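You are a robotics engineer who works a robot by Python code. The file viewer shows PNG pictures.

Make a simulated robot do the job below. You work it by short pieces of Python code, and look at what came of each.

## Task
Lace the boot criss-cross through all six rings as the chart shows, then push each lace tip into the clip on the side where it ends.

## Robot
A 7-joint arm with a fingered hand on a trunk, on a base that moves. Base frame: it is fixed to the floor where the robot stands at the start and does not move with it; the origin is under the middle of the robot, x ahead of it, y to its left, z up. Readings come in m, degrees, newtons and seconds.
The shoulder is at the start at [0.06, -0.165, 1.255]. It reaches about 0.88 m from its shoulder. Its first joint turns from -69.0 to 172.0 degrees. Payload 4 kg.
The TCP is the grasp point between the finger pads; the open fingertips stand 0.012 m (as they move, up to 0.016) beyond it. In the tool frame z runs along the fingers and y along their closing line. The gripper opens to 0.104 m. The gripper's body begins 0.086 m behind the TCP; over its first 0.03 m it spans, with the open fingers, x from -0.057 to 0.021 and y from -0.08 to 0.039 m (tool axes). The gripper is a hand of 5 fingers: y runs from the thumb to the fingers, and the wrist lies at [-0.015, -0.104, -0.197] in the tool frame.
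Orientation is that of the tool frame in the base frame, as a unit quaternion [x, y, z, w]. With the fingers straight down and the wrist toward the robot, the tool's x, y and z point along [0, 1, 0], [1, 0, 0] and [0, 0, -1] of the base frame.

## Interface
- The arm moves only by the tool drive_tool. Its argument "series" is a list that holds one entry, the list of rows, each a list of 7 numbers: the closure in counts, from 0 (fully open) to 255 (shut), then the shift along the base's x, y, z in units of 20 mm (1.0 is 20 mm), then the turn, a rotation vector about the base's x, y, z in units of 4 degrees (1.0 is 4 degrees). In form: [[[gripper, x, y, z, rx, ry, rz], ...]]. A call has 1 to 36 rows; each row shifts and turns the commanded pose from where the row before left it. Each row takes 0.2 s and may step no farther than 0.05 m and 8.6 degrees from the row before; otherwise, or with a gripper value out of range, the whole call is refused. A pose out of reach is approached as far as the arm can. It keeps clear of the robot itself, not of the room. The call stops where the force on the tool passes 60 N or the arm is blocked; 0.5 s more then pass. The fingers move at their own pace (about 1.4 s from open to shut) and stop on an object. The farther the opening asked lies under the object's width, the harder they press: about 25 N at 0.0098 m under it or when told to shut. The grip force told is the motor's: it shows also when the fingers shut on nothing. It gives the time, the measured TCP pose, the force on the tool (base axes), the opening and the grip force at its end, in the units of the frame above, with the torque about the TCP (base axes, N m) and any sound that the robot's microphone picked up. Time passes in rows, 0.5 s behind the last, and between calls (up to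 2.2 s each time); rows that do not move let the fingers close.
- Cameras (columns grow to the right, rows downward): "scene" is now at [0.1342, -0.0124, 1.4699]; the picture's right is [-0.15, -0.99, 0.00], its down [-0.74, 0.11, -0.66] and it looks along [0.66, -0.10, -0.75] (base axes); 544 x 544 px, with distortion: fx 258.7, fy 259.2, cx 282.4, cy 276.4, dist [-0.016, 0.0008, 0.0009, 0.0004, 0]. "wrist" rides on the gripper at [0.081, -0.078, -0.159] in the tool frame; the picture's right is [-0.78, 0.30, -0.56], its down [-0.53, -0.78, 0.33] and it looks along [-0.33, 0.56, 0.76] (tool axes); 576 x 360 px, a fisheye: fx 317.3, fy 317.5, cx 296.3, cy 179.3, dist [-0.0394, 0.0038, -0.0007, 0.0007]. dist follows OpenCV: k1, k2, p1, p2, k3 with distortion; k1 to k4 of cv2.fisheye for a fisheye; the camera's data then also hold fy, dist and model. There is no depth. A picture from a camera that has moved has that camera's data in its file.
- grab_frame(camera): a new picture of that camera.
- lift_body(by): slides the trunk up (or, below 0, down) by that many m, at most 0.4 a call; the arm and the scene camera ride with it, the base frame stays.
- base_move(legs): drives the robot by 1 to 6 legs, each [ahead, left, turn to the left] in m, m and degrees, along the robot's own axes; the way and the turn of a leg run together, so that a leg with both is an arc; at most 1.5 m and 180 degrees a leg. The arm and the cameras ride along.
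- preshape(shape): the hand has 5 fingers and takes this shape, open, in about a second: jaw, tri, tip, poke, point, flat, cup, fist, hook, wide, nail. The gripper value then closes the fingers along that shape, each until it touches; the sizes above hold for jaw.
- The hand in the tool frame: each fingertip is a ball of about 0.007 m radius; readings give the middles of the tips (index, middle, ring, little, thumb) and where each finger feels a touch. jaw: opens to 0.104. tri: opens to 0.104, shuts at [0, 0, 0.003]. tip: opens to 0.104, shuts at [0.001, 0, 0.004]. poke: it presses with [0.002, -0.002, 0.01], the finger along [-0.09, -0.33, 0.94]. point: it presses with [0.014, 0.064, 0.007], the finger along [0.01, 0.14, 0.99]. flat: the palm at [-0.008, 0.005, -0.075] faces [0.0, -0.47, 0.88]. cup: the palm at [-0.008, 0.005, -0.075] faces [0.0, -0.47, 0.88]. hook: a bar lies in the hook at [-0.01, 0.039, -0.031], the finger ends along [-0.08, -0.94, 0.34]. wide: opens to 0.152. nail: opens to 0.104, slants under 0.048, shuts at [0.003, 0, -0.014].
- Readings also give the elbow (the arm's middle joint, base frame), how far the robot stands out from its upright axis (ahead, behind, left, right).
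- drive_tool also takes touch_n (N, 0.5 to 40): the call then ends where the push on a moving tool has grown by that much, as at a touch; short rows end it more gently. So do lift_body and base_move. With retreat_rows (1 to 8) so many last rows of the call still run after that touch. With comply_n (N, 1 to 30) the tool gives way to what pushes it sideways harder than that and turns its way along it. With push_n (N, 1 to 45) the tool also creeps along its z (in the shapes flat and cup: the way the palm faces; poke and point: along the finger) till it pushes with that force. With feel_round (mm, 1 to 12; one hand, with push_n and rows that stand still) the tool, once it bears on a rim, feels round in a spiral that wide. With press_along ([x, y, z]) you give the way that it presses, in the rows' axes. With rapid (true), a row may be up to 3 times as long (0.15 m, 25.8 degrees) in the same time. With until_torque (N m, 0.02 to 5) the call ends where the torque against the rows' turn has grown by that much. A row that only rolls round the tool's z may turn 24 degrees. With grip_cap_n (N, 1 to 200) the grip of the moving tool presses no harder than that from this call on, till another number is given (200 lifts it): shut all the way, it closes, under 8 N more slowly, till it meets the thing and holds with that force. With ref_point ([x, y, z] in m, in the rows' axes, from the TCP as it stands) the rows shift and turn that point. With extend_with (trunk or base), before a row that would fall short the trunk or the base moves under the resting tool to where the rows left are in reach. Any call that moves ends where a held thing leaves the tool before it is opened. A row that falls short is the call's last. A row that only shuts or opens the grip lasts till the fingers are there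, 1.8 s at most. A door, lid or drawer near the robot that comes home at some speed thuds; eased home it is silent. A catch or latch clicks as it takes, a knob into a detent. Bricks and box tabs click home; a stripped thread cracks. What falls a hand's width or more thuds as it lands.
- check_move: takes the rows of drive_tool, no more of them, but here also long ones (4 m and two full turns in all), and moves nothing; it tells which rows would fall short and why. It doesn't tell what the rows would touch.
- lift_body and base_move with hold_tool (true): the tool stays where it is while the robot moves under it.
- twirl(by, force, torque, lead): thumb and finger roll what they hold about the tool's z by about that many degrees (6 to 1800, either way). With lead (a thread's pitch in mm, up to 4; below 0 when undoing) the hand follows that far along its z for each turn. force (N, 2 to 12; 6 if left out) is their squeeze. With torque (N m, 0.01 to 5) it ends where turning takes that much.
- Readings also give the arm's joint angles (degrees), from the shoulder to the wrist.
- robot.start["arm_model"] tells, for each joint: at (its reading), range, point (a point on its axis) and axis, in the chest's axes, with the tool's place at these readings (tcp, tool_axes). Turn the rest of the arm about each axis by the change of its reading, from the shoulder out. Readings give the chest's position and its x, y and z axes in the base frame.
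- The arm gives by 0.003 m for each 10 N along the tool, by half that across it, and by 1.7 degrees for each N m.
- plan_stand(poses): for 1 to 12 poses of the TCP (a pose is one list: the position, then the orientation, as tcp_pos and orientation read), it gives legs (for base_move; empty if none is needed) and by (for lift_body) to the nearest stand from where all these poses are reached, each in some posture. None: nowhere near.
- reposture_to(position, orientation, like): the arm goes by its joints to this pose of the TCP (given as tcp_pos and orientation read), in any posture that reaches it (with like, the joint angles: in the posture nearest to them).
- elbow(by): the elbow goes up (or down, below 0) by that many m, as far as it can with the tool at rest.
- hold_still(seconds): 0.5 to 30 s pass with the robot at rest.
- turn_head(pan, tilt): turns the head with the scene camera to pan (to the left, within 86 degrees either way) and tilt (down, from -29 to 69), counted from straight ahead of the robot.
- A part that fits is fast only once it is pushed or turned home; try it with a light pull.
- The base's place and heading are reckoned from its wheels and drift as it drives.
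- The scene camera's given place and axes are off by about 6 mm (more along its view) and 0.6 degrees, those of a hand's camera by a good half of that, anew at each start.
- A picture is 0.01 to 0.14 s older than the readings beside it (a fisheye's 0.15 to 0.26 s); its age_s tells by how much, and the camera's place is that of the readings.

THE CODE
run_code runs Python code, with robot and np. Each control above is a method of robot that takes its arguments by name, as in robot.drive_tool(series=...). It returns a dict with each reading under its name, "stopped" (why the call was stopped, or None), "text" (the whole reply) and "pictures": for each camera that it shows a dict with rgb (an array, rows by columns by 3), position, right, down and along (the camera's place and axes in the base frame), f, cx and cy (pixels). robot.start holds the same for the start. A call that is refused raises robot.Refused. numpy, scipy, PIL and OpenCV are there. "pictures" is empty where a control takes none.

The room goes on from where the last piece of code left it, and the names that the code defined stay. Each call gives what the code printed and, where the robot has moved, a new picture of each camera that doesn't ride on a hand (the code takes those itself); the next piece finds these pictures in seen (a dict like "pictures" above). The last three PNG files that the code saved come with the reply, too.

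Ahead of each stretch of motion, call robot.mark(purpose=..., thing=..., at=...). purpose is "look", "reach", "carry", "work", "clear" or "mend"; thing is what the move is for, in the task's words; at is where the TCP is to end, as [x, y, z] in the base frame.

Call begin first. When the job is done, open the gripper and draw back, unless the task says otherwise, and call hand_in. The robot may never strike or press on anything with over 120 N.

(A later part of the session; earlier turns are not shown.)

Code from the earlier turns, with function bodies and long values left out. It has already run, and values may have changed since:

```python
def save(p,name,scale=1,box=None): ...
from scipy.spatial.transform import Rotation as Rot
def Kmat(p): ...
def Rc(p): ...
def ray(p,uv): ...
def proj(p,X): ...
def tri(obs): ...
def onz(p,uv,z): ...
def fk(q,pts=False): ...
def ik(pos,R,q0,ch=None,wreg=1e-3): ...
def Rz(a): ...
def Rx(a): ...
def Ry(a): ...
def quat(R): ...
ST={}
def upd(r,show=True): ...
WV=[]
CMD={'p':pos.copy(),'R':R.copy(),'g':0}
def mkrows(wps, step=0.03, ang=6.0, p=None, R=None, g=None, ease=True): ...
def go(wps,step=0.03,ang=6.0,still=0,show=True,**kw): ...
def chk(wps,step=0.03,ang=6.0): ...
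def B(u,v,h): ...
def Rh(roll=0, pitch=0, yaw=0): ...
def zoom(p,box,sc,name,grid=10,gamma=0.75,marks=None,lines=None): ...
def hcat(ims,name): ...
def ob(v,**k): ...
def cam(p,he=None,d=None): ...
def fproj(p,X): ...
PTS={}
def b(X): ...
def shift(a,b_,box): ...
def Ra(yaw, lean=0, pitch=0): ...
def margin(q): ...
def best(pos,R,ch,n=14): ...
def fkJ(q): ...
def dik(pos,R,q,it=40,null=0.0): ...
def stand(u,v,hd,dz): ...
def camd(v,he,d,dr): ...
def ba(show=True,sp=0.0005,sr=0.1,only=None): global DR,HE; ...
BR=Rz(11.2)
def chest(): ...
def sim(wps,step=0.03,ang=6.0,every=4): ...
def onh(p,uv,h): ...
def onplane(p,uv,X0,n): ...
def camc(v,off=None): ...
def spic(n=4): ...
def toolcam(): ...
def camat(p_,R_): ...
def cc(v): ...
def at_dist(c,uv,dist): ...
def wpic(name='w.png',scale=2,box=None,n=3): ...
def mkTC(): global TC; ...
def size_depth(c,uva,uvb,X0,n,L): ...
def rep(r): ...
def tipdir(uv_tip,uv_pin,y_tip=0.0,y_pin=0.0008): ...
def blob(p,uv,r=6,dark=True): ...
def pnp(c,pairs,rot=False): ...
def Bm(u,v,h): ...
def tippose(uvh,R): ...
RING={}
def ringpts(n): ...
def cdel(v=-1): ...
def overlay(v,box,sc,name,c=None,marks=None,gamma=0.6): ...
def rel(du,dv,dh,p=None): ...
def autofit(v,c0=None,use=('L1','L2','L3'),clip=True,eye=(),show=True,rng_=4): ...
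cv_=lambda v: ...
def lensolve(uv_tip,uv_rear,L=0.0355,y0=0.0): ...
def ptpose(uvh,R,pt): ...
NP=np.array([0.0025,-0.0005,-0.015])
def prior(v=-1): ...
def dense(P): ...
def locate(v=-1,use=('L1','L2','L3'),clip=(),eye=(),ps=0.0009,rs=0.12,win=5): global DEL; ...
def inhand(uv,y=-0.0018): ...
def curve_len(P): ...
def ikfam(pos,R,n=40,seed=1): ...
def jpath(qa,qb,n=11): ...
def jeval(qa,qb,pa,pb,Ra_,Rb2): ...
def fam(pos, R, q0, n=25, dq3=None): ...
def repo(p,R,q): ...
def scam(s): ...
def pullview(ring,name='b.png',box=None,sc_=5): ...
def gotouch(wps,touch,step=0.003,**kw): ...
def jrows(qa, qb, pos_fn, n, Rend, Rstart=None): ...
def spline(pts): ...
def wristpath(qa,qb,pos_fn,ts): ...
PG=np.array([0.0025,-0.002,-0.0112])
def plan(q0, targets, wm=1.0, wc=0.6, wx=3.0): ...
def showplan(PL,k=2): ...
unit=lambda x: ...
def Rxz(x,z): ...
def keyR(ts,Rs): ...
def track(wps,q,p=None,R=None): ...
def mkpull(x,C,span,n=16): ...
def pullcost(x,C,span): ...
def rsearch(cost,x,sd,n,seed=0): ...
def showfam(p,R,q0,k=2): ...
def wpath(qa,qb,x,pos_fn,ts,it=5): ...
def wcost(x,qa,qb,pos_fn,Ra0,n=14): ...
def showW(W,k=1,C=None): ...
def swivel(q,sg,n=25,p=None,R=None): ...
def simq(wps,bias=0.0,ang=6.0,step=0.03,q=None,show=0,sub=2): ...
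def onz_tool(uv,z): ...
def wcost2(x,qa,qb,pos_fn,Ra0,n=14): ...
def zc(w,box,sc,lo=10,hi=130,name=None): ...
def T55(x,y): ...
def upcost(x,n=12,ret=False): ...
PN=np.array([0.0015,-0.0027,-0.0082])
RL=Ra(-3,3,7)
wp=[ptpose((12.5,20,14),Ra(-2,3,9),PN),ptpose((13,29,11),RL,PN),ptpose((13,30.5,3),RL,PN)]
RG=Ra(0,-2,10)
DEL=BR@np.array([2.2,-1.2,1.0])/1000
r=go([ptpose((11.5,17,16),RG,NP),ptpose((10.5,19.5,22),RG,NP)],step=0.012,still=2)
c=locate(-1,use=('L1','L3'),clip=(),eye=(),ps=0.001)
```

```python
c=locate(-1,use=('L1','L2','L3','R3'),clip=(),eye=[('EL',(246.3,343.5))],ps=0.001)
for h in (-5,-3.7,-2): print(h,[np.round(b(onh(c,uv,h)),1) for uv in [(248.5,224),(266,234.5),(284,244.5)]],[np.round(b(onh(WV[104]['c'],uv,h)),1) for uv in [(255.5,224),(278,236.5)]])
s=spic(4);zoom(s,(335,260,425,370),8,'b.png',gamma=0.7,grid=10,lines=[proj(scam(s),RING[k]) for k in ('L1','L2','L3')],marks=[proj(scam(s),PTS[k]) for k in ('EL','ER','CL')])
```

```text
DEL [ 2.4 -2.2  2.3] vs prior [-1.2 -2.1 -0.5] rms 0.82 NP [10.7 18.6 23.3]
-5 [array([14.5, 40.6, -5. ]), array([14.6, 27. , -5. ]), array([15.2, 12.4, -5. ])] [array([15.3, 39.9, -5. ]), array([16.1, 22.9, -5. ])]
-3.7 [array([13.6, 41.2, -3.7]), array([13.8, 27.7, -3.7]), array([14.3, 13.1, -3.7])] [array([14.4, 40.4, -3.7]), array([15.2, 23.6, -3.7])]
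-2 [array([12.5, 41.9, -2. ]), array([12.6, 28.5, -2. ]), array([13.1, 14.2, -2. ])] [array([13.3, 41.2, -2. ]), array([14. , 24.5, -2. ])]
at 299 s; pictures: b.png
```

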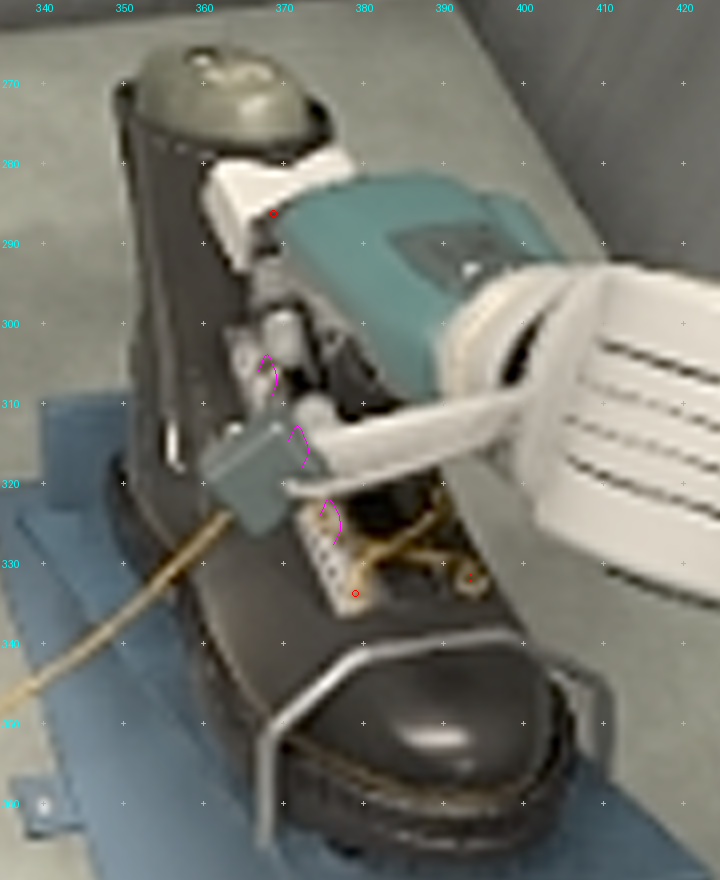

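```python
DEL=BR@np.array([2.4,-1.8,1.8])/1000
RG=Ra(1,4,10.5)
robot.mark(purpose='reach',thing='rear of the lace tip on the left eyestay',at=ptpose((13.3,9.5,-2),RG,PG)[0].tolist())
r=go([ptpose((12.5,10,17),RG,PG),ptpose((13,8.8,8),RG,PG)],step=0.006,ang=3)
r=gotouch([ptpose((13.3,9.3,-3),RG,PG)],3.0,step=0.002);rep(r)
w=wpic(None);c=locate(-1,use=('L1','L2','L3'),clip=(),ps=0.001)
overlay(-1,(235,180,355,300),8,'a.png',c=c,marks=[fproj(c,CMD['p']+DEL+ST['R']@PG)[0]])
print(b(CMD['p']+DEL+ST['R']@PG),[np.round(b(CMD['p']+DEL+ST['R']@np.array(r['fingertips'][i])),1) for i in (0,4)])
```

```text
t 299.9 stop None p [0.7425, -0.0419, 0.986] F [-2.5, -0.7, 2.3] w 0.0108 g 0.1 q [33.9, 76.8, -65.9, 107.0, 21.6, -28.1, 66.9] elb [0.39, -0.2793, 1.3047]
  err mm [ 0.7 -0.6  4. ] deg [-0.37 -0.26  0.45]
t 301.5 stop stopped in row 5: the force on the tool changed by as much as was asked; the commanded pose now lies on the row's line, as far along as the tool got p [0.7411, -0.0416, 0.9788] F [-2.7, -0.5, -0.3] w 0.0108 g 0.0 q [33.2, 76.4, -65.8, 106.4, 20.9, -27.8, 67.4] elb [0.3929, -0.2781, 1.3017]
    moment: [0.0, -0.05, -0.04]
    width: 0.0108
    grasp_force: 0.0
    fingertips: [[0.0024, 0.0131, -0.0128], [-0.0089, -0.0038, -0.0477], [-0.0246, -0.007, -0.0558], [-0.0374, -0.0082, -0.062], [0.0021, -0.0124, -0.0148]]
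    touch: [[0.0017, 0.0513, -0.0359], -, -, -, -]
WV 106 given-cmd [-0.9  0.2  3.2]
DEL [ 1.8 -1.2  3.9] vs prior [-0.1  0.3 -0.2] rms 0.70 NP [13.4  9.5  6.7]
[12.6092  9.7646  2.735 ] [array([27.2,  9.9,  7.1]), array([1.8, 8.9, 4.3])]
at 301 s; pictures: scene, a.png
```

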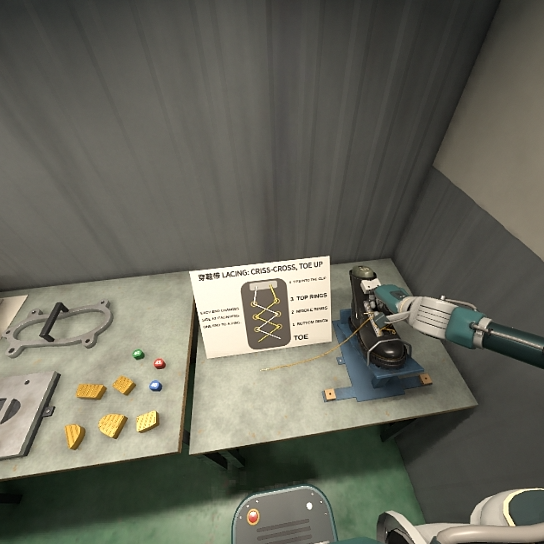

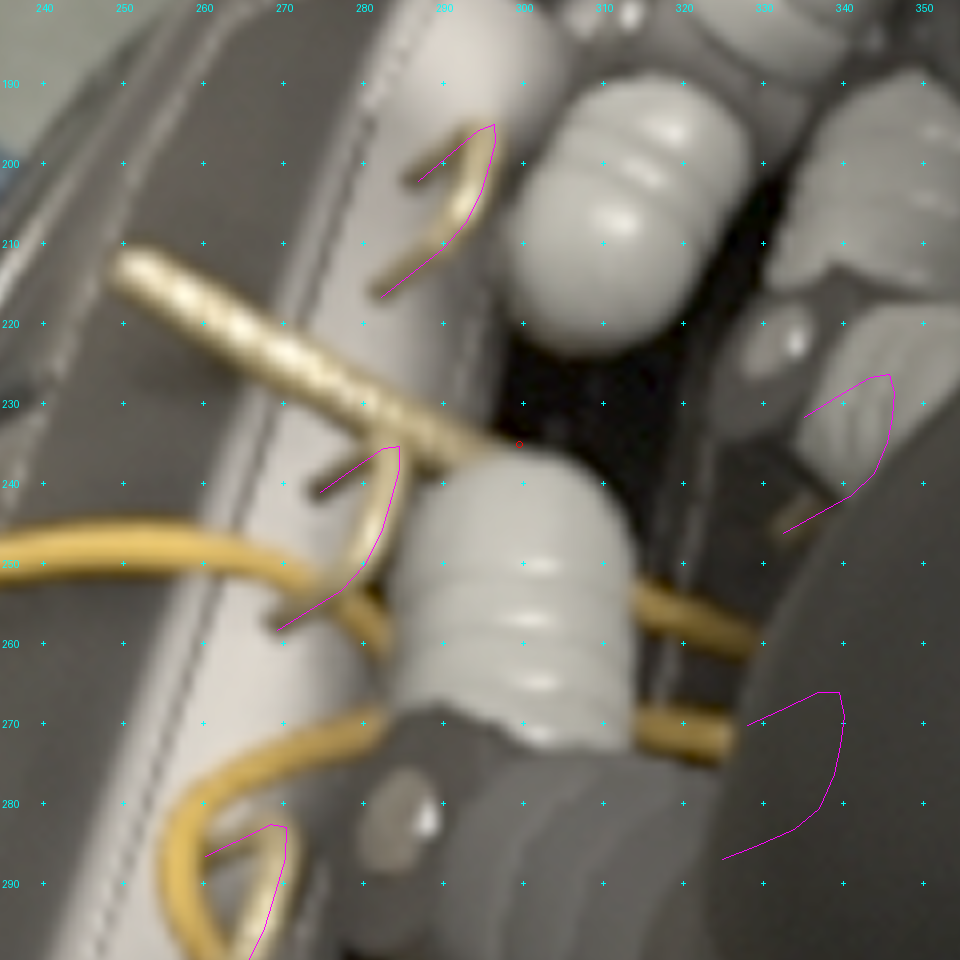

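```python
RG=Ra(1,4,11.5)
DEL=BR@np.array([2.0,-1.3,3.2])/1000
r=gotouch([ptpose((11.4,9.8,1.5),RG,PG),ptpose((11.4,9.8,-2.5),RG,PG)],4.0,step=0.0015);rep(r)
r=go([],still=2);rep(r)
w=wpic(None);c=locate(-1,use=('L1','L2','L3'),clip=(),ps=0.001)
overlay(-1,(235,180,355,300),8,'a.png',c=c,marks=[fproj(c,CMD['p']+DEL+ST['R']@PG)[0]])
print(b(CMD['p']+DEL+ST['R']@PG),[np.round(b(CMD['p']+DEL+ST['R']@np.array(r['fingertips'][i])),1) for i in (0,4)])
```

```text
t 302.7 stop None p [0.7421, -0.0412, 0.9756] F [-0.7, -1.4, 3.0] w 0.0125 g 0.1 q [31.6, 76.1, -64.9, 106.2, 17.5, -27.2, 69.9] elb [0.3915, -0.277, 1.2996]
    moment: [-0.03, 0.04, 0.04]
    width: 0.0125
    grasp_force: 0.1
    fingertips: [[0.0024, 0.0128, -0.0141], [-0.0089, -0.0038, -0.0477], [-0.0246, -0.007, -0.0558], [-0.0374, -0.0082, -0.062], [0.0023, -0.0127, -0.0153]]
t 303.6 stop None p [0.7424, -0.0413, 0.9756] F [1.2, -0.9, 3.5] w 0.0118 g 0.1 q [31.6, 76.1, -64.9, 106.2, 17.5, -27.2, 69.9] elb [0.3915, -0.277, 1.2996]
  err mm [ 1.7 -0.3  5.4] deg [-0.3  -0.06  0.26]
    mean force: [-0.09, -1.16, 3.28]
    moment: [-0.04, 0.07, 0.03]
    width: 0.0118
    grasp_force: 0.1
    fingertips: [[0.003, 0.0125, -0.013], [-0.0089, -0.0038, -0.0477], [-0.0246, -0.007, -0.0558], [-0.0374, -0.0082, -0.062], [0.0031, -0.0128, -0.0163]]
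WV 107 given-cmd [ 0.8 -1.   4. ]
DEL [ 4.  -2.3  4.2] vs prior [ 0.4  0.4 -0.6] rms 0.94 NP [14.1  8.7  2.5]
[13.3894  8.8782 -1.487 ] [array([27.2,  9.6,  3.2]), array([1.8, 8.9, 1.4])]
at 304 s; pictures: scene, a.png
```

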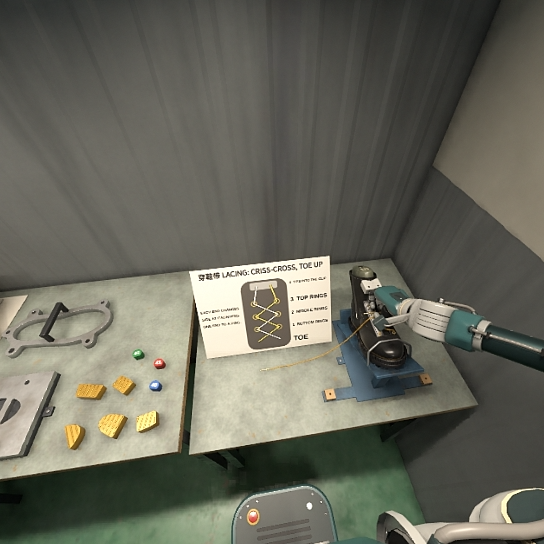

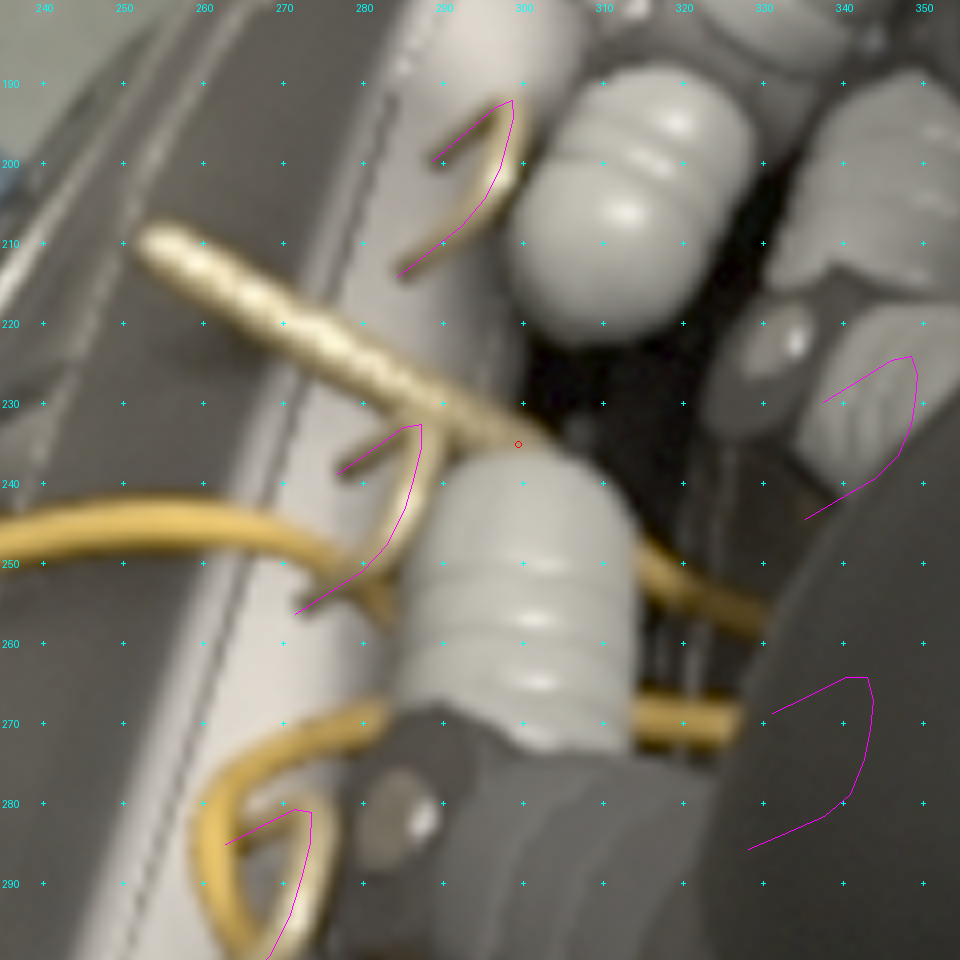

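```python
r=go([(None,None,255)],still=3,grip_cap_n=3);rep(r)
w=wpic(None);I1=overlay(-1,(240,185,340,285),6,None)
if 'touch:' in r['text']:
    robot.mark(purpose='carry',thing='lace tip, to the top left ring',at=Bm(24,-18,8).tolist())
    r=go([(rel(-0.5,-1,5),None,None),(rel(-0.5,-6,11),Ra(1,0,14),None)],step=0.004,still=2);rep(r)
    w=wpic(None);c=locate(-1,use=('L1','L2','L3'),ps=0.001);I2=overlay(-1,(240,185,340,285),6,None,c=c);hcat([I1,I2],'a.png')
else: I1.save('a.png')
```

```text
t 305.0 stop None p [0.7422, -0.0411, 0.9752] F [0.2, -1.7, 2.1] w 0.0001 g 2.9 q [31.6, 76.1, -64.9, 106.2, 17.4, -27.2, 70.0] elb [0.3915, -0.277, 1.2996]
  err mm [ 1.5 -0.1  5. ] deg [-0.3  -0.06  0.26]
    mean force: [-0.57, -0.86, 3.05]
    moment: [0.02, 0.06, -0.01]
    width: 0.0001
    grasp_force: 2.9
    fingertips: [[0.0045, 0.0045, -0.0139], [-0.0076, -0.0044, -0.052], [-0.0244, -0.0063, -0.0599], [-0.0356, -0.0065, -0.0664], [0.0019, -0.01, -0.0159]]
    touch: [[-0.0004, 0.0001, -0.0079], -, -, -, [0.0013, -0.0049, -0.0081]]
WV 108 given-cmd [ 0.7 -0.8  3.6]
t 306.3 stop None p [0.7431, -0.0472, 0.9849] F [0.1, -0.6, 0.2] w 0.0 g 2.6 q [29.3, 76.8, -62.8, 108.8, 9.9, -31.2, 74.1] elb [0.3871, -0.2772, 1.2974]
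  err mm [ 1.7 -0.2  3.7] deg [-0.42  0.17  0.34]
    mean force: [-0.19, -0.18, 0.37]
    moment: [0.01, 0.01, -0.02]
    width: 0.0
    grasp_force: 2.6
    fingertips: [[0.0046, 0.0035, -0.0137], [-0.0072, -0.003, -0.0532], [-0.0244, -0.0063, -0.0599], [-0.0356, -0.0065, -0.0664], [0.0019, -0.0102, -0.0153]]
    touch: [[0.0005, -0.0002, -0.0078], -, -, -, [0.0002, -0.005, -0.0078]]
WV 109 given-cmd [ 0.9 -1.5  3.9]
DEL [ 3.7 -2.   3.7] vs prior [ 0.1  1.2 -1. ] rms 0.68 NP [12.8  4.  12.7]
at 306 s; pictures: scene, a.png
```

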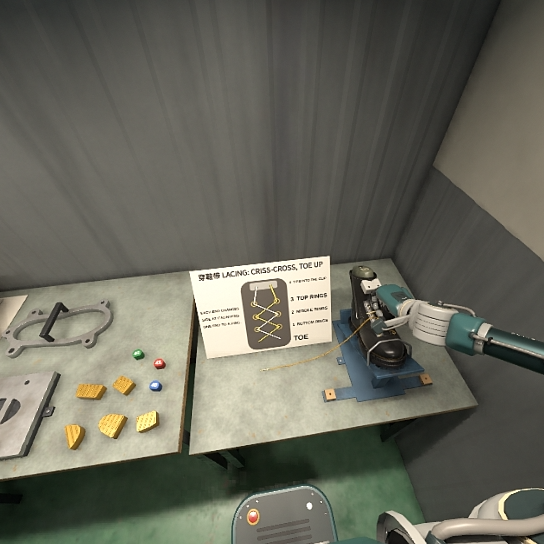

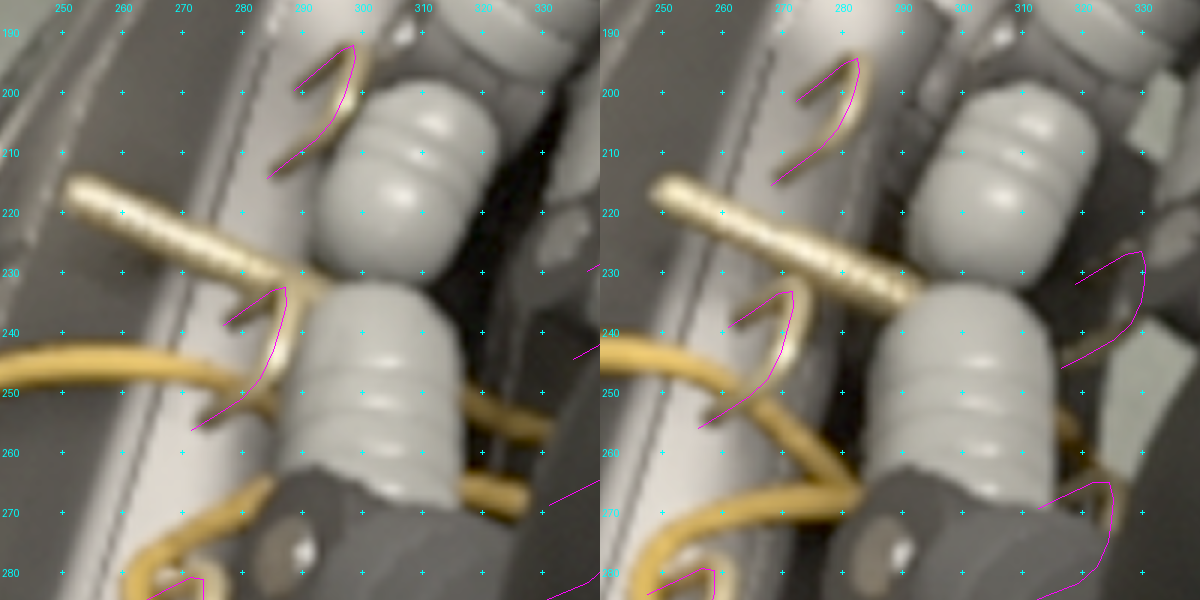

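```python
c108=locate(108,use=('L1','L2','L3'),ps=0.001)
for h in (-4.5,-3.7,-2.5):
    X=onh(c108,(251,215.7),h);print(np.round(b(X),1),np.round(WV[108]['R'].T@(X-WV[108]['cmd'][0]-DEL)*1000,1))
c=locate(109,use=('L1','L2','L3'),ps=0.001)
for y in (-0.004,-0.005,-0.006): inhand((248.7,215.7),y)
def caps(op=0):
    f=op/13.
    I=[np.array([4.5-2*f,4.2+9*f,-13.6]),np.array([5-2*f,21+8*f,-17.5]),np.array([4,38.5+4.5*f,-36.5]),np.array([4,25,-78])]
    T=[np.array([2.7,-9.8-4*f,-14.7]),np.array([1.5,-31-4*f,-23]),np.array([0,-36-2*f,-57]),np.array([-5,-30,-95])]
    M=[np.array([-10,8,-33]),np.array([-11,30+2*f,-31.5]),np.array([-11,25,-75])]
    G=[np.array([-26,6,-40]),np.array([-27,27+2*f,-37]),np.array([-27,23,-78])]
    L=[np.array([-38,2,-49]),np.array([-41,21,-47]),np.array([-42,20,-85])]
    out=[]
    for nm,P,rr in (('index',I,(7,7.3,8.5,10)),('thumb',T,(7.3,9,12,20)),('middle',M,(7.3,8.3,10)),('ring',G,(7,8,10)),('little',L,(6.5,7.5,10))):
        for i in range(len(P)-1):
            for t in np.linspace(0,1,6): out.append((nm+str(i),P[i]+(P[i+1]-P[i])*t,rr[i]+(rr[i+1]-rr[i])*t))
    return out
RP={k:b(dense(v)) for k,v in RING.items()}
def clear(pin,R,pt,op=0,show=True):
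    Rb=BR.T@R;C=caps(op);P=np.array([np.array(pin)+Rb@(p-np.array(pt)*1000) for _,p,_ in C]);r=np.array([x[2] for x in C]);nm=[x[0] for x in C];res={}
    def box(lo,hi):
        d=np.maximum(np.array(lo)-P,P-np.array(hi));return np.linalg.norm(np.maximum(d,0),axis=1)+np.minimum(d.max(1),0)-r
    D={'clip':box((60.5,-24.5,22),(97,24.5,41)),'stay':np.minimum(box((-62,7,-30),(45,28,-5.7)),box((-62,-28,-30),(45,-7,-5.7))),'shaft':np.maximum(np.hypot((P[:,0]-128)/1.35,P[:,1])-36,P[:,2]-66)-r}
    for k,v in RP.items(): D[k]=np.linalg.norm(P[:,None]-v[None],axis=2).min(1)-r-1.1
    res={k:(round(v.min(),1),nm[v.argmin()]) for k,v in D.items()}
    if show: print(np.round(pin,1),{k:(float(v[0]),v[1]) for k,v in res.items() if v[0]<4})
    return res
PN=np.array([0.0005,-0.0025,-0.008])
print('calibration');clear(b(WV[106]['cmd'][0]+WV[106]['DEL']+WV[106]['R']@PN),WV[106]['R'],PN,12);clear(b(WV[75]['cmd'][0]+WV[75]['DEL']+WV[75]['R']@PN),WV[75]['R'],PN,0);clear(b(WV[60]['cmd'][0]+WV[60]['DEL']+WV[60]['R']@PN),WV[60]['R'],PN,0)
print('push')
for pin,R in [((23,-18,13),Ra(-8,-20,22)),((25,-6,8),Ra(-3,-16,24)),((27,2,5),Ra(2,-8,25)),((27.5,8.5,4),Ra(4,-2,25)),((28.5,8.5,4),Ra(6,0,27))]: clear(pin,R,PN)
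print('outside')
for R in (Ra(0,-15,15),Ra(0,-25,15),Ra(5,-20,18)): clear((29,30,-4),R,PN,11)
```

```text
DEL [ 4.2 -2.3  3.9] vs prior [ 0.7  0.2 -0.5] rms 1.09 NP [14.3  8.6  2.2]
[10.1 39.3 -4.5] [32.9 -5.3 -7.3]
[ 9.5 39.6 -3.7] [33.2 -5.7 -8.2]
[ 8.6 39.9 -2.5] [33.6 -6.4 -9.5]
DEL [ 3.7 -2.   3.7] vs prior [ 0.1  1.2 -1. ] rms 0.68 NP [12.8  4.  12.7]
in hand [32.7 -4.  -3. ]
in hand [33.4 -5.  -5.1]
in hand [34.1 -6.  -7.3]
calibration
[12.8  8.  -0.6] {'clip': (0.1, 'index1'), 'stay': (2.5, 'thumb0'), 'L1': (3.3, 'thumb0'), 'L2': (2.2, 'thumb0'), 'L3': (1.9, 'index0')}
[-0.1  8.  -3.4] {'stay': (1.1, 'index0'), 'L1': (1.4, 'thumb0'), 'L2': (-0.3, 'index0'), 'L3': (-0.5, 'index0')}
[-1.4  7.7 -1.2] {'stay': (3.6, 'thumb0'), 'L1': (-0.7, 'thumb0'), 'L2': (2.1, 'thumb0')}
push
[ 23 -18  13] {'clip': (3.7, 'index1'), 'R2': (3.9, 'thumb0')}
[25 -6  8] {'clip': (2.3, 'index1')}
[27  2  5] {'clip': (1.7, 'index1'), 'stay': (3.3, 'thumb0')}
[27.5  8.5  4. ] {'clip': (1.5, 'index1'), 'stay': (2.2, 'thumb0'), 'L2': (1.5, 'thumb0'), 'L3': (0.3, 'index0')}
[28.5  8.5  4. ] {'clip': (2.2, 'index1'), 'stay': (1.2, 'thumb0'), 'L2': (2.6, 'thumb0'), 'L3': (0.3, 'index0')}
outside
[29 30 -4] {'clip': (-3.2, 'middle0'), 'stay': (0.2, 'thumb0')}
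[29 30 -4] {'clip': (-1.0, 'middle0'), 'stay': (0.6, 'thumb0')}
[29 30 -4] {'clip': (0.7, 'middle0'), 'stay': (-1.9, 'thumb0'), 'L2': (3.3, 'thumb0')}
at 306 s; pictures: none, as the robot has not moved
```

```python
Tp=np.array([0.0338,-0.0056,-0.0064])
def rodinfo(R):
    d=BR.T@R@(Tp-PN);return round(np.degrees(np.arctan2(d[0],d[1])),1),round(np.degrees(np.arcsin(-d[2]/np.linalg.norm(d))),1)
DEL=BR@np.array([3.3,-1.8,3.2])/1000
print(b(CMD['p']+DEL+ST['R']@Tp),b(CMD['p']+DEL+ST['R']@PN))
R1_=Ra(-8,-20,23);print(rodinfo(R1_))
seq=[((11,26,7),Ra(-2,-6,17)),((16,15,6),Ra(-6,-14,20)),((25,12.5,3),Ra(-8,-19,22)),((29,13.5,1.0),R1_)]
for pt,R in seq: clear(np.array(pt)+BR.T@R@(PN-Tp)*1000,R,PN)
wp=[ptpose(pt,R,Tp) for pt,R in seq];sim(wp,step=0.006,ang=3,every=4)
```

```text
[ 8.7154 35.3039  2.3116] [12.1106  2.0994  4.957 ]
(np.float64(11.3), np.float64(19.9))
[11.4 -7.  12.4] {}
[ 12.5 -17.1  14.9] {}
[ 19.2 -18.6  14. ] {'R2': (3.8, 'thumb0')}
[ 22.8 -17.4  12.4] {'R2': (3.8, 'thumb0')}
3 e0.0000 [ 26  75 -61 112  -2 -43  82] tcp [13. -9.  3.] elb [-380. -158.  302.] wr [-146.    9.  160.] cam [-100.   98.  121.]
7 e0.0000 [ 25  71 -60 113  -8 -56  83] tcp [ 17. -19.   5.] elb [-371. -150.  281.] wr [-144.   35.  150.] cam [-87. 113. 104.]
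9 e0.0000 [ 25  68 -61 111 -11 -61  82] tcp [ 24. -19.   3.] elb [-364. -142.  266.] wr [-138.   48.  141.] cam [-77. 122.  92.]
at 306 s; pictures: none, as the robot has not moved
```

```python
robot.mark(purpose='work',thing='lace tip, through the top left ring',at=ptpose((28,8.5,4),Ra(4,-2,25),PN)[0].tolist())
r=go(wp,step=0.006,ang=3,still=2);rep(r)
w=wpic('w.png');c=locate(-1,use=('L1','L2','L3'),clip=('CL',),ps=0.001)
overlay(-1,(215,170,345,290),8,'a.png',c=c,marks=[fproj(c,CMD['p']+DEL+ST['R']@Tp)[0]])
print(b(CMD['p']+DEL+ST['R']@Tp))
```

```text
t 308.8 stop None p [0.7595, -0.0681, 0.9941] F [0.0, 0.9, -0.5] w 0.0 g 2.4 q [25.6, 68.5, -60.1, 111.8, -10.3, -61.4, 81.0] elb [0.3969, -0.2585, 1.2554]
  err mm [ 2.8 -1.2  4.3] deg [-0.38  0.43 -0.12]
    mean force: [0.46, -0.07, 0.42]
    moment: [-0.01, -0.03, 0.0]
    width: 0.0
    grasp_force: 2.4
    fingertips: [[0.0046, 0.0035, -0.0137], [-0.0072, -0.003, -0.0532], [-0.0244, -0.0063, -0.0599], [-0.0356, -0.0065, -0.0664], [0.0019, -0.0102, -0.0153]]
    touch: [[0.0002, -0.0004, -0.0078], -, -, -, [-0.0007, -0.0054, -0.0078]]
WV 110 given-cmd [0.3 0.5 3. ]
DEL [ 3.5 -3.1  3.8] vs prior [ 0.4 -1.9  0.1] rms 0.46 NP [ 23.2 -14.7  19.5]
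[29.2083 12.1428  1.4419]
at 309 s; pictures: scene, w.png, a.png
```

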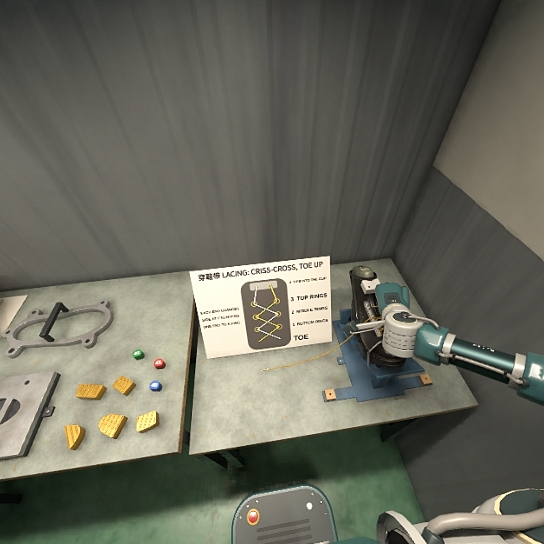

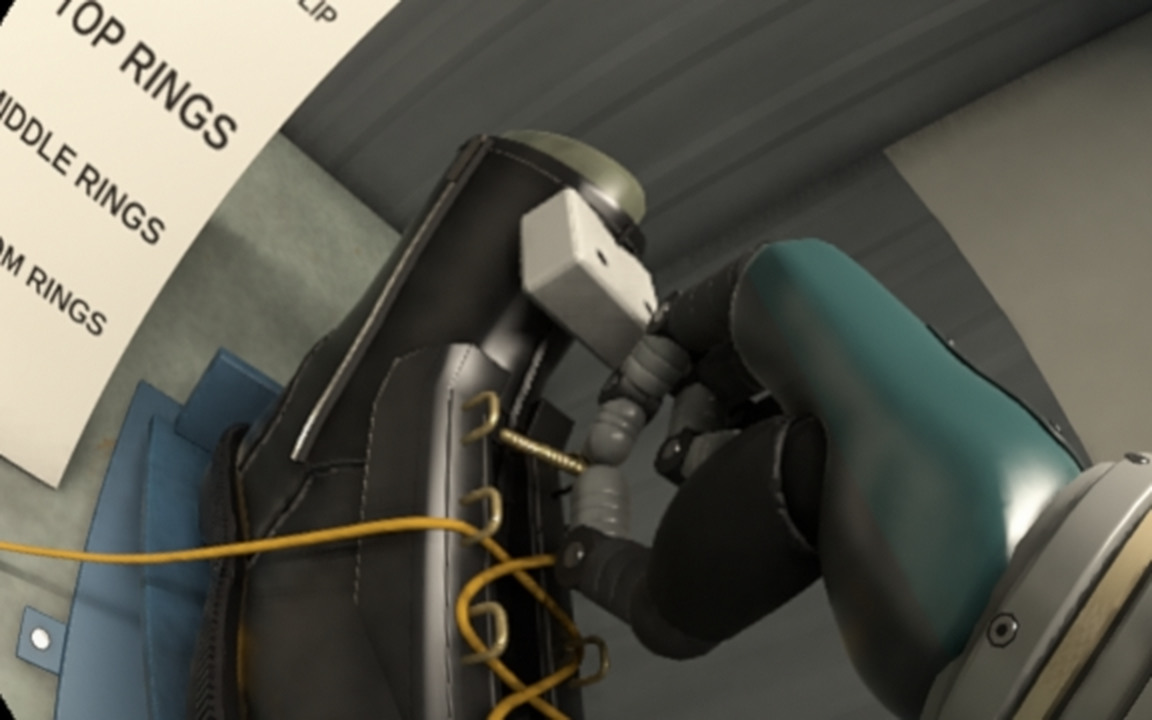

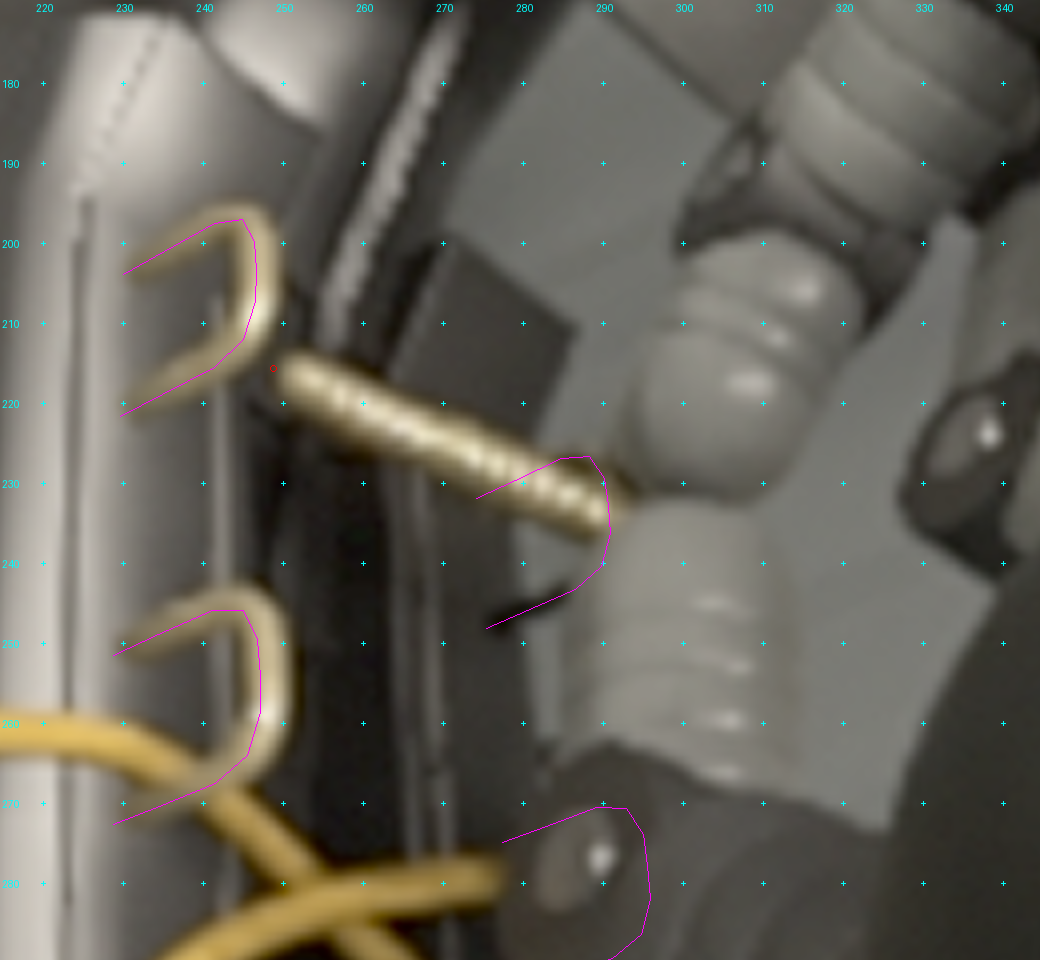

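```python
seq=[((29.8,17,0.0),R1_),((30.1,20.5,-0.6),Ra(-7,-19,23.5)),((30.8,27,-2.0),Ra(-6,-17,24))]
for pt,R in seq: clear(np.array(pt)+BR.T@R@(PN-Tp)*1000,R,PN)
r=go([ptpose(pt,R,Tp) for pt,R in seq],step=0.003,ang=3,still=2);rep(r)
w=wpic(None,n=5);c=locate(-1,use=('L1','L2','L3'),clip=(),ps=0.001)
overlay(-1,(230,180,330,270),10,'a.png',c=c,marks=[fproj(c,CMD['p']+DEL+ST['R']@Tp)[0]],gamma=0.8)
print(b(CMD['p']+DEL+ST['R']@Tp),b(CMD['p']+DEL+ST['R']@PN))
```

```text
[ 23.6 -13.9  11.4] {'clip': (3.0, 'index1')}
[ 24.5 -10.6  10.5] {'clip': (2.4, 'index1')}
[26.  -4.5  8.2] {'clip': (0.9, 'index1')}
t 310.7 stop None p [0.7575, -0.0509, 0.9879] F [-0.7, -0.9, -0.1] w 0.0 g 3.8 q [24.5, 68.1, -60.0, 111.5, -13.0, -57.2, 83.2] elb [0.3971, -0.2594, 1.2517]
  err mm [0.4 1.  2.9] deg [-0.41  0.35  0.28]
    mean force: [-0.16, 0.07, -0.03]
    moment: [0.0, 0.01, 0.03]
    width: 0.0
    grasp_force: 3.8
    fingertips: [[0.0046, 0.0035, -0.0137], [-0.0072, -0.003, -0.0532], [-0.0244, -0.0063, -0.0599], [-0.0356, -0.0065, -0.0664], [0.0019, -0.0102, -0.0153]]
    touch: [[0.0005, -0.0012, -0.0084], -, -, -, [0.0006, -0.0051, -0.0079]]
WV 111 given-cmd [ 1.2 -0.4  3.3]
DEL [ 3.9 -2.6  2. ] vs prior [-0.2 -0.5 -2.1] rms 0.53 NP [26.2 -0.2 12.9]
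[30.969  27.5302 -4.0742] [26.437  -3.9611  6.3574]
at 311 s; pictures: scene, a.png
```

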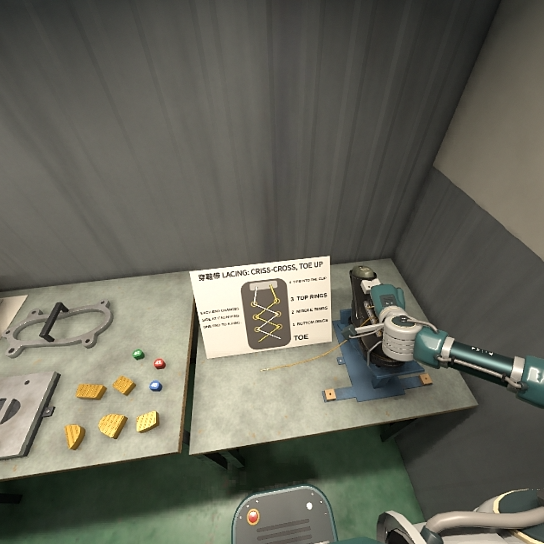

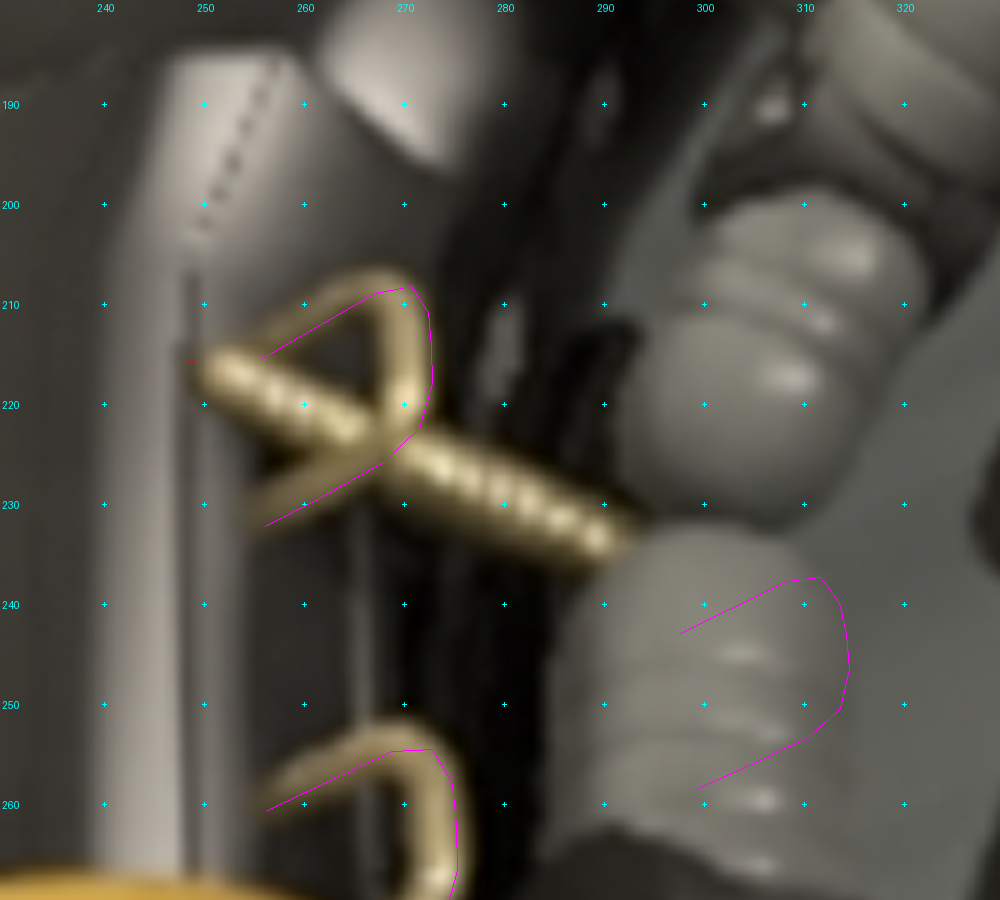

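```python
DEL=BR@np.array([3.7,-2.6,2.7])/1000
seq=[((27.2,2,5.2),Ra(-3,-9,25.5)),((28.2,7,4.2),Ra(-1,-3,26.5)),((28.3,11.5,3.8),Ra(0,-1,27))]
for pin,R in seq: clear(pin,R,PN);print(rodinfo(R))
r=go([ptpose(pin,R,PN) for pin,R in seq[:1]],step=0.003,ang=3)
r=gotouch([ptpose(pin,R,PN) for pin,R in seq[1:]],3.2,step=0.0015);rep(r)
w=wpic('w.png',n=5);c=locate(-1,use=('L1','L2','L3'),clip=(),ps=0.001)
overlay(-1,(235,180,345,290),9,'a.png',c=c,gamma=0.7)
print(b(CMD['p']+DEL+ST['R']@Tp),b(CMD['p']+DEL+ST['R']@PN));clear(b(CMD['p']+DEL+ST['R']@PN),ST['R'],PN)
```

```text
[27.2  2.   5.2] {'clip': (1.3, 'index1'), 'stay': (3.0, 'thumb0'), 'L2': (3.0, 'thumb0')}
(np.float64(2.9), np.float64(11.6))
[28.2  7.   4.2] {'clip': (1.5, 'index1'), 'stay': (1.6, 'thumb0'), 'L2': (0.5, 'thumb0'), 'L3': (2.2, 'index0')}
(np.float64(-1.3), np.float64(7.1))
[28.3 11.5  3.8] {'clip': (1.9, 'index1'), 'stay': (0.9, 'thumb0'), 'L2': (-2.9, 'thumb0'), 'L3': (-1.5, 'index0')}
(np.float64(-3.0), np.float64(5.7))
t 311.8 stop None p [0.7577, -0.0448, 0.9876] F [0.0, -1.1, 0.4] w 0.0 g 2.8 q [22.0, 71.3, -58.9, 110.4, -16.5, -45.5, 90.3] elb [0.3863, -0.2672, 1.2695]
  err mm [ 0.6 -0.2  4.5] deg [-0.51  0.43  0.11]
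t 314.3 stop stopped in row 9: the force on the tool changed by as much as was asked; the commanded pose now lies on the row's line, as far along as the tool got p [0.7571, -0.0363, 0.9857] F [0.2, -0.6, 0.8] w 0.0 g 2.5 q [18.9, 73.1, -56.5, 108.2, -23.1, -34.0, 99.2] elb [0.3787, -0.2718, 1.2726]
    moment: [-0.03, 0.01, 0.03]
    width: 0.0
    grasp_force: 2.5
    fingertips: [[0.0046, 0.0035, -0.0137], [-0.0072, -0.003, -0.0532], [-0.0244, -0.0063, -0.0599], [-0.0356, -0.0065, -0.0664], [0.0019, -0.0096, -0.0156]]
    touch: [[0.0021, -0.0015, -0.0082], -, -, -, [0.002, -0.0077, -0.0094]]
WV 112 given-cmd [ 1.1 -1.1  2.8]
DEL [ 3.8 -1.9  2.9] vs prior [-0.1  0.9 -0.8] rms 0.60 NP [27.  12.3 11.3]
[26.6181 43.366   0.5409] [28.3719 10.1255  4.1543]
[28.4 10.1  4.2] {'clip': (1.6, 'index1'), 'stay': (1.5, 'thumb0'), 'L2': (-1.6, 'thumb0'), 'L3': (-0.4, 'index0')}
at 314 s; pictures: scene, w.png, a.png
```

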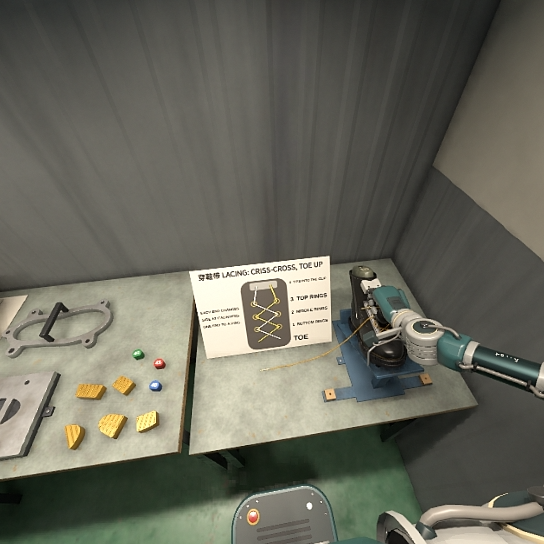

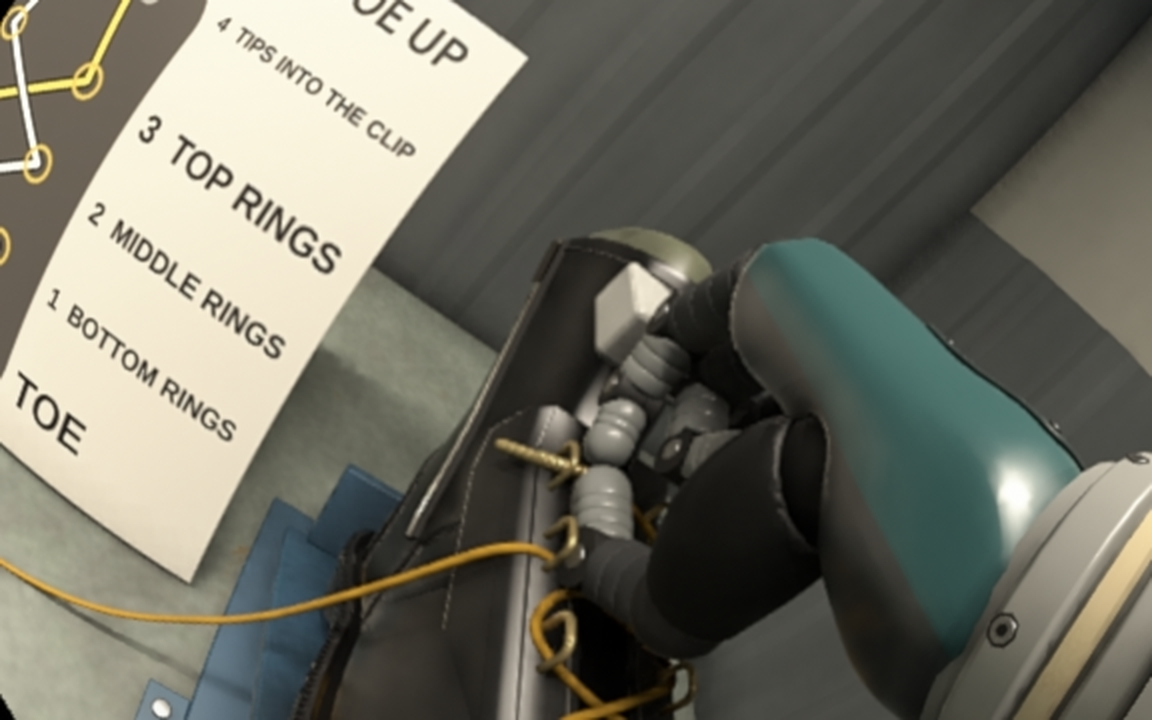

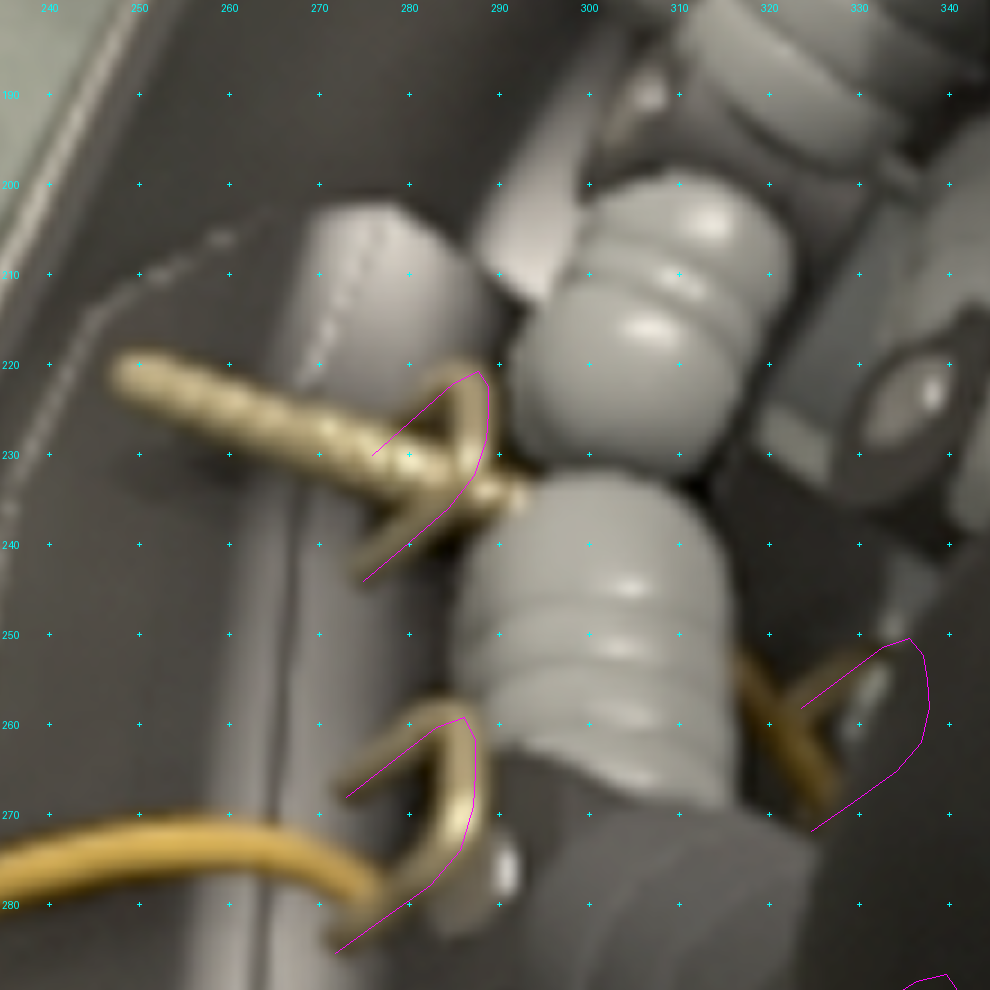

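```python
if Rot.from_matrix(CMD['R']@ST['R'].T).magnitude()>0.014: CMD['R']=ST['R'].copy()
robot.mark(purpose='reach',thing='lace tip on the outer side of the top left ring',at=ptpose((29,30.5,-4),Ra(0,-25,17),PN)[0].tolist())
r=go([(rel(0,-0.3,-1.5),None,None),(rel(-0.8,-0.3,-1.7),None,242)],still=3);rep(r)
w=wpic(None,n=5);c=locate(-1,use=('L1','L2','L3'),clip=(),ps=0.001)
overlay(-1,(235,180,345,290),9,'a.png',c=c,gamma=0.7)
```

```text
t 315.9 stop None p [0.7571, -0.0367, 0.9842] F [1.0, -2.1, 3.3] w 0.0053 g 0.0 q [18.7, 73.1, -56.5, 108.1, -23.2, -33.9, 99.2] elb [0.3787, -0.2718, 1.2726]
  err mm [ 1.1 -0.3  4. ] deg [0.05 0.31 0.89]
    mean force: [0.32, -1.26, 2.51]
    moment: [-0.01, 0.12, 0.03]
    width: 0.0053
    grasp_force: 0.0
    fingertips: [[0.0034, 0.0094, -0.0126], [-0.009, -0.0044, -0.047], [-0.0251, -0.0064, -0.0548], [-0.0357, -0.0084, -0.0609], [0.0019, -0.0096, -0.0156]]
    touch: [-, -, -, -, [0.0086, -0.0184, -0.0183]]
WV 113 given-cmd [1.  0.7 4.5]
DEL [ 3.7 -1.2  4.6] vs prior [-0.2 -0.1 -0.7] rms 0.63 NP [26.1 12.7 11.3]
at 316 s; pictures: scene, a.png
```

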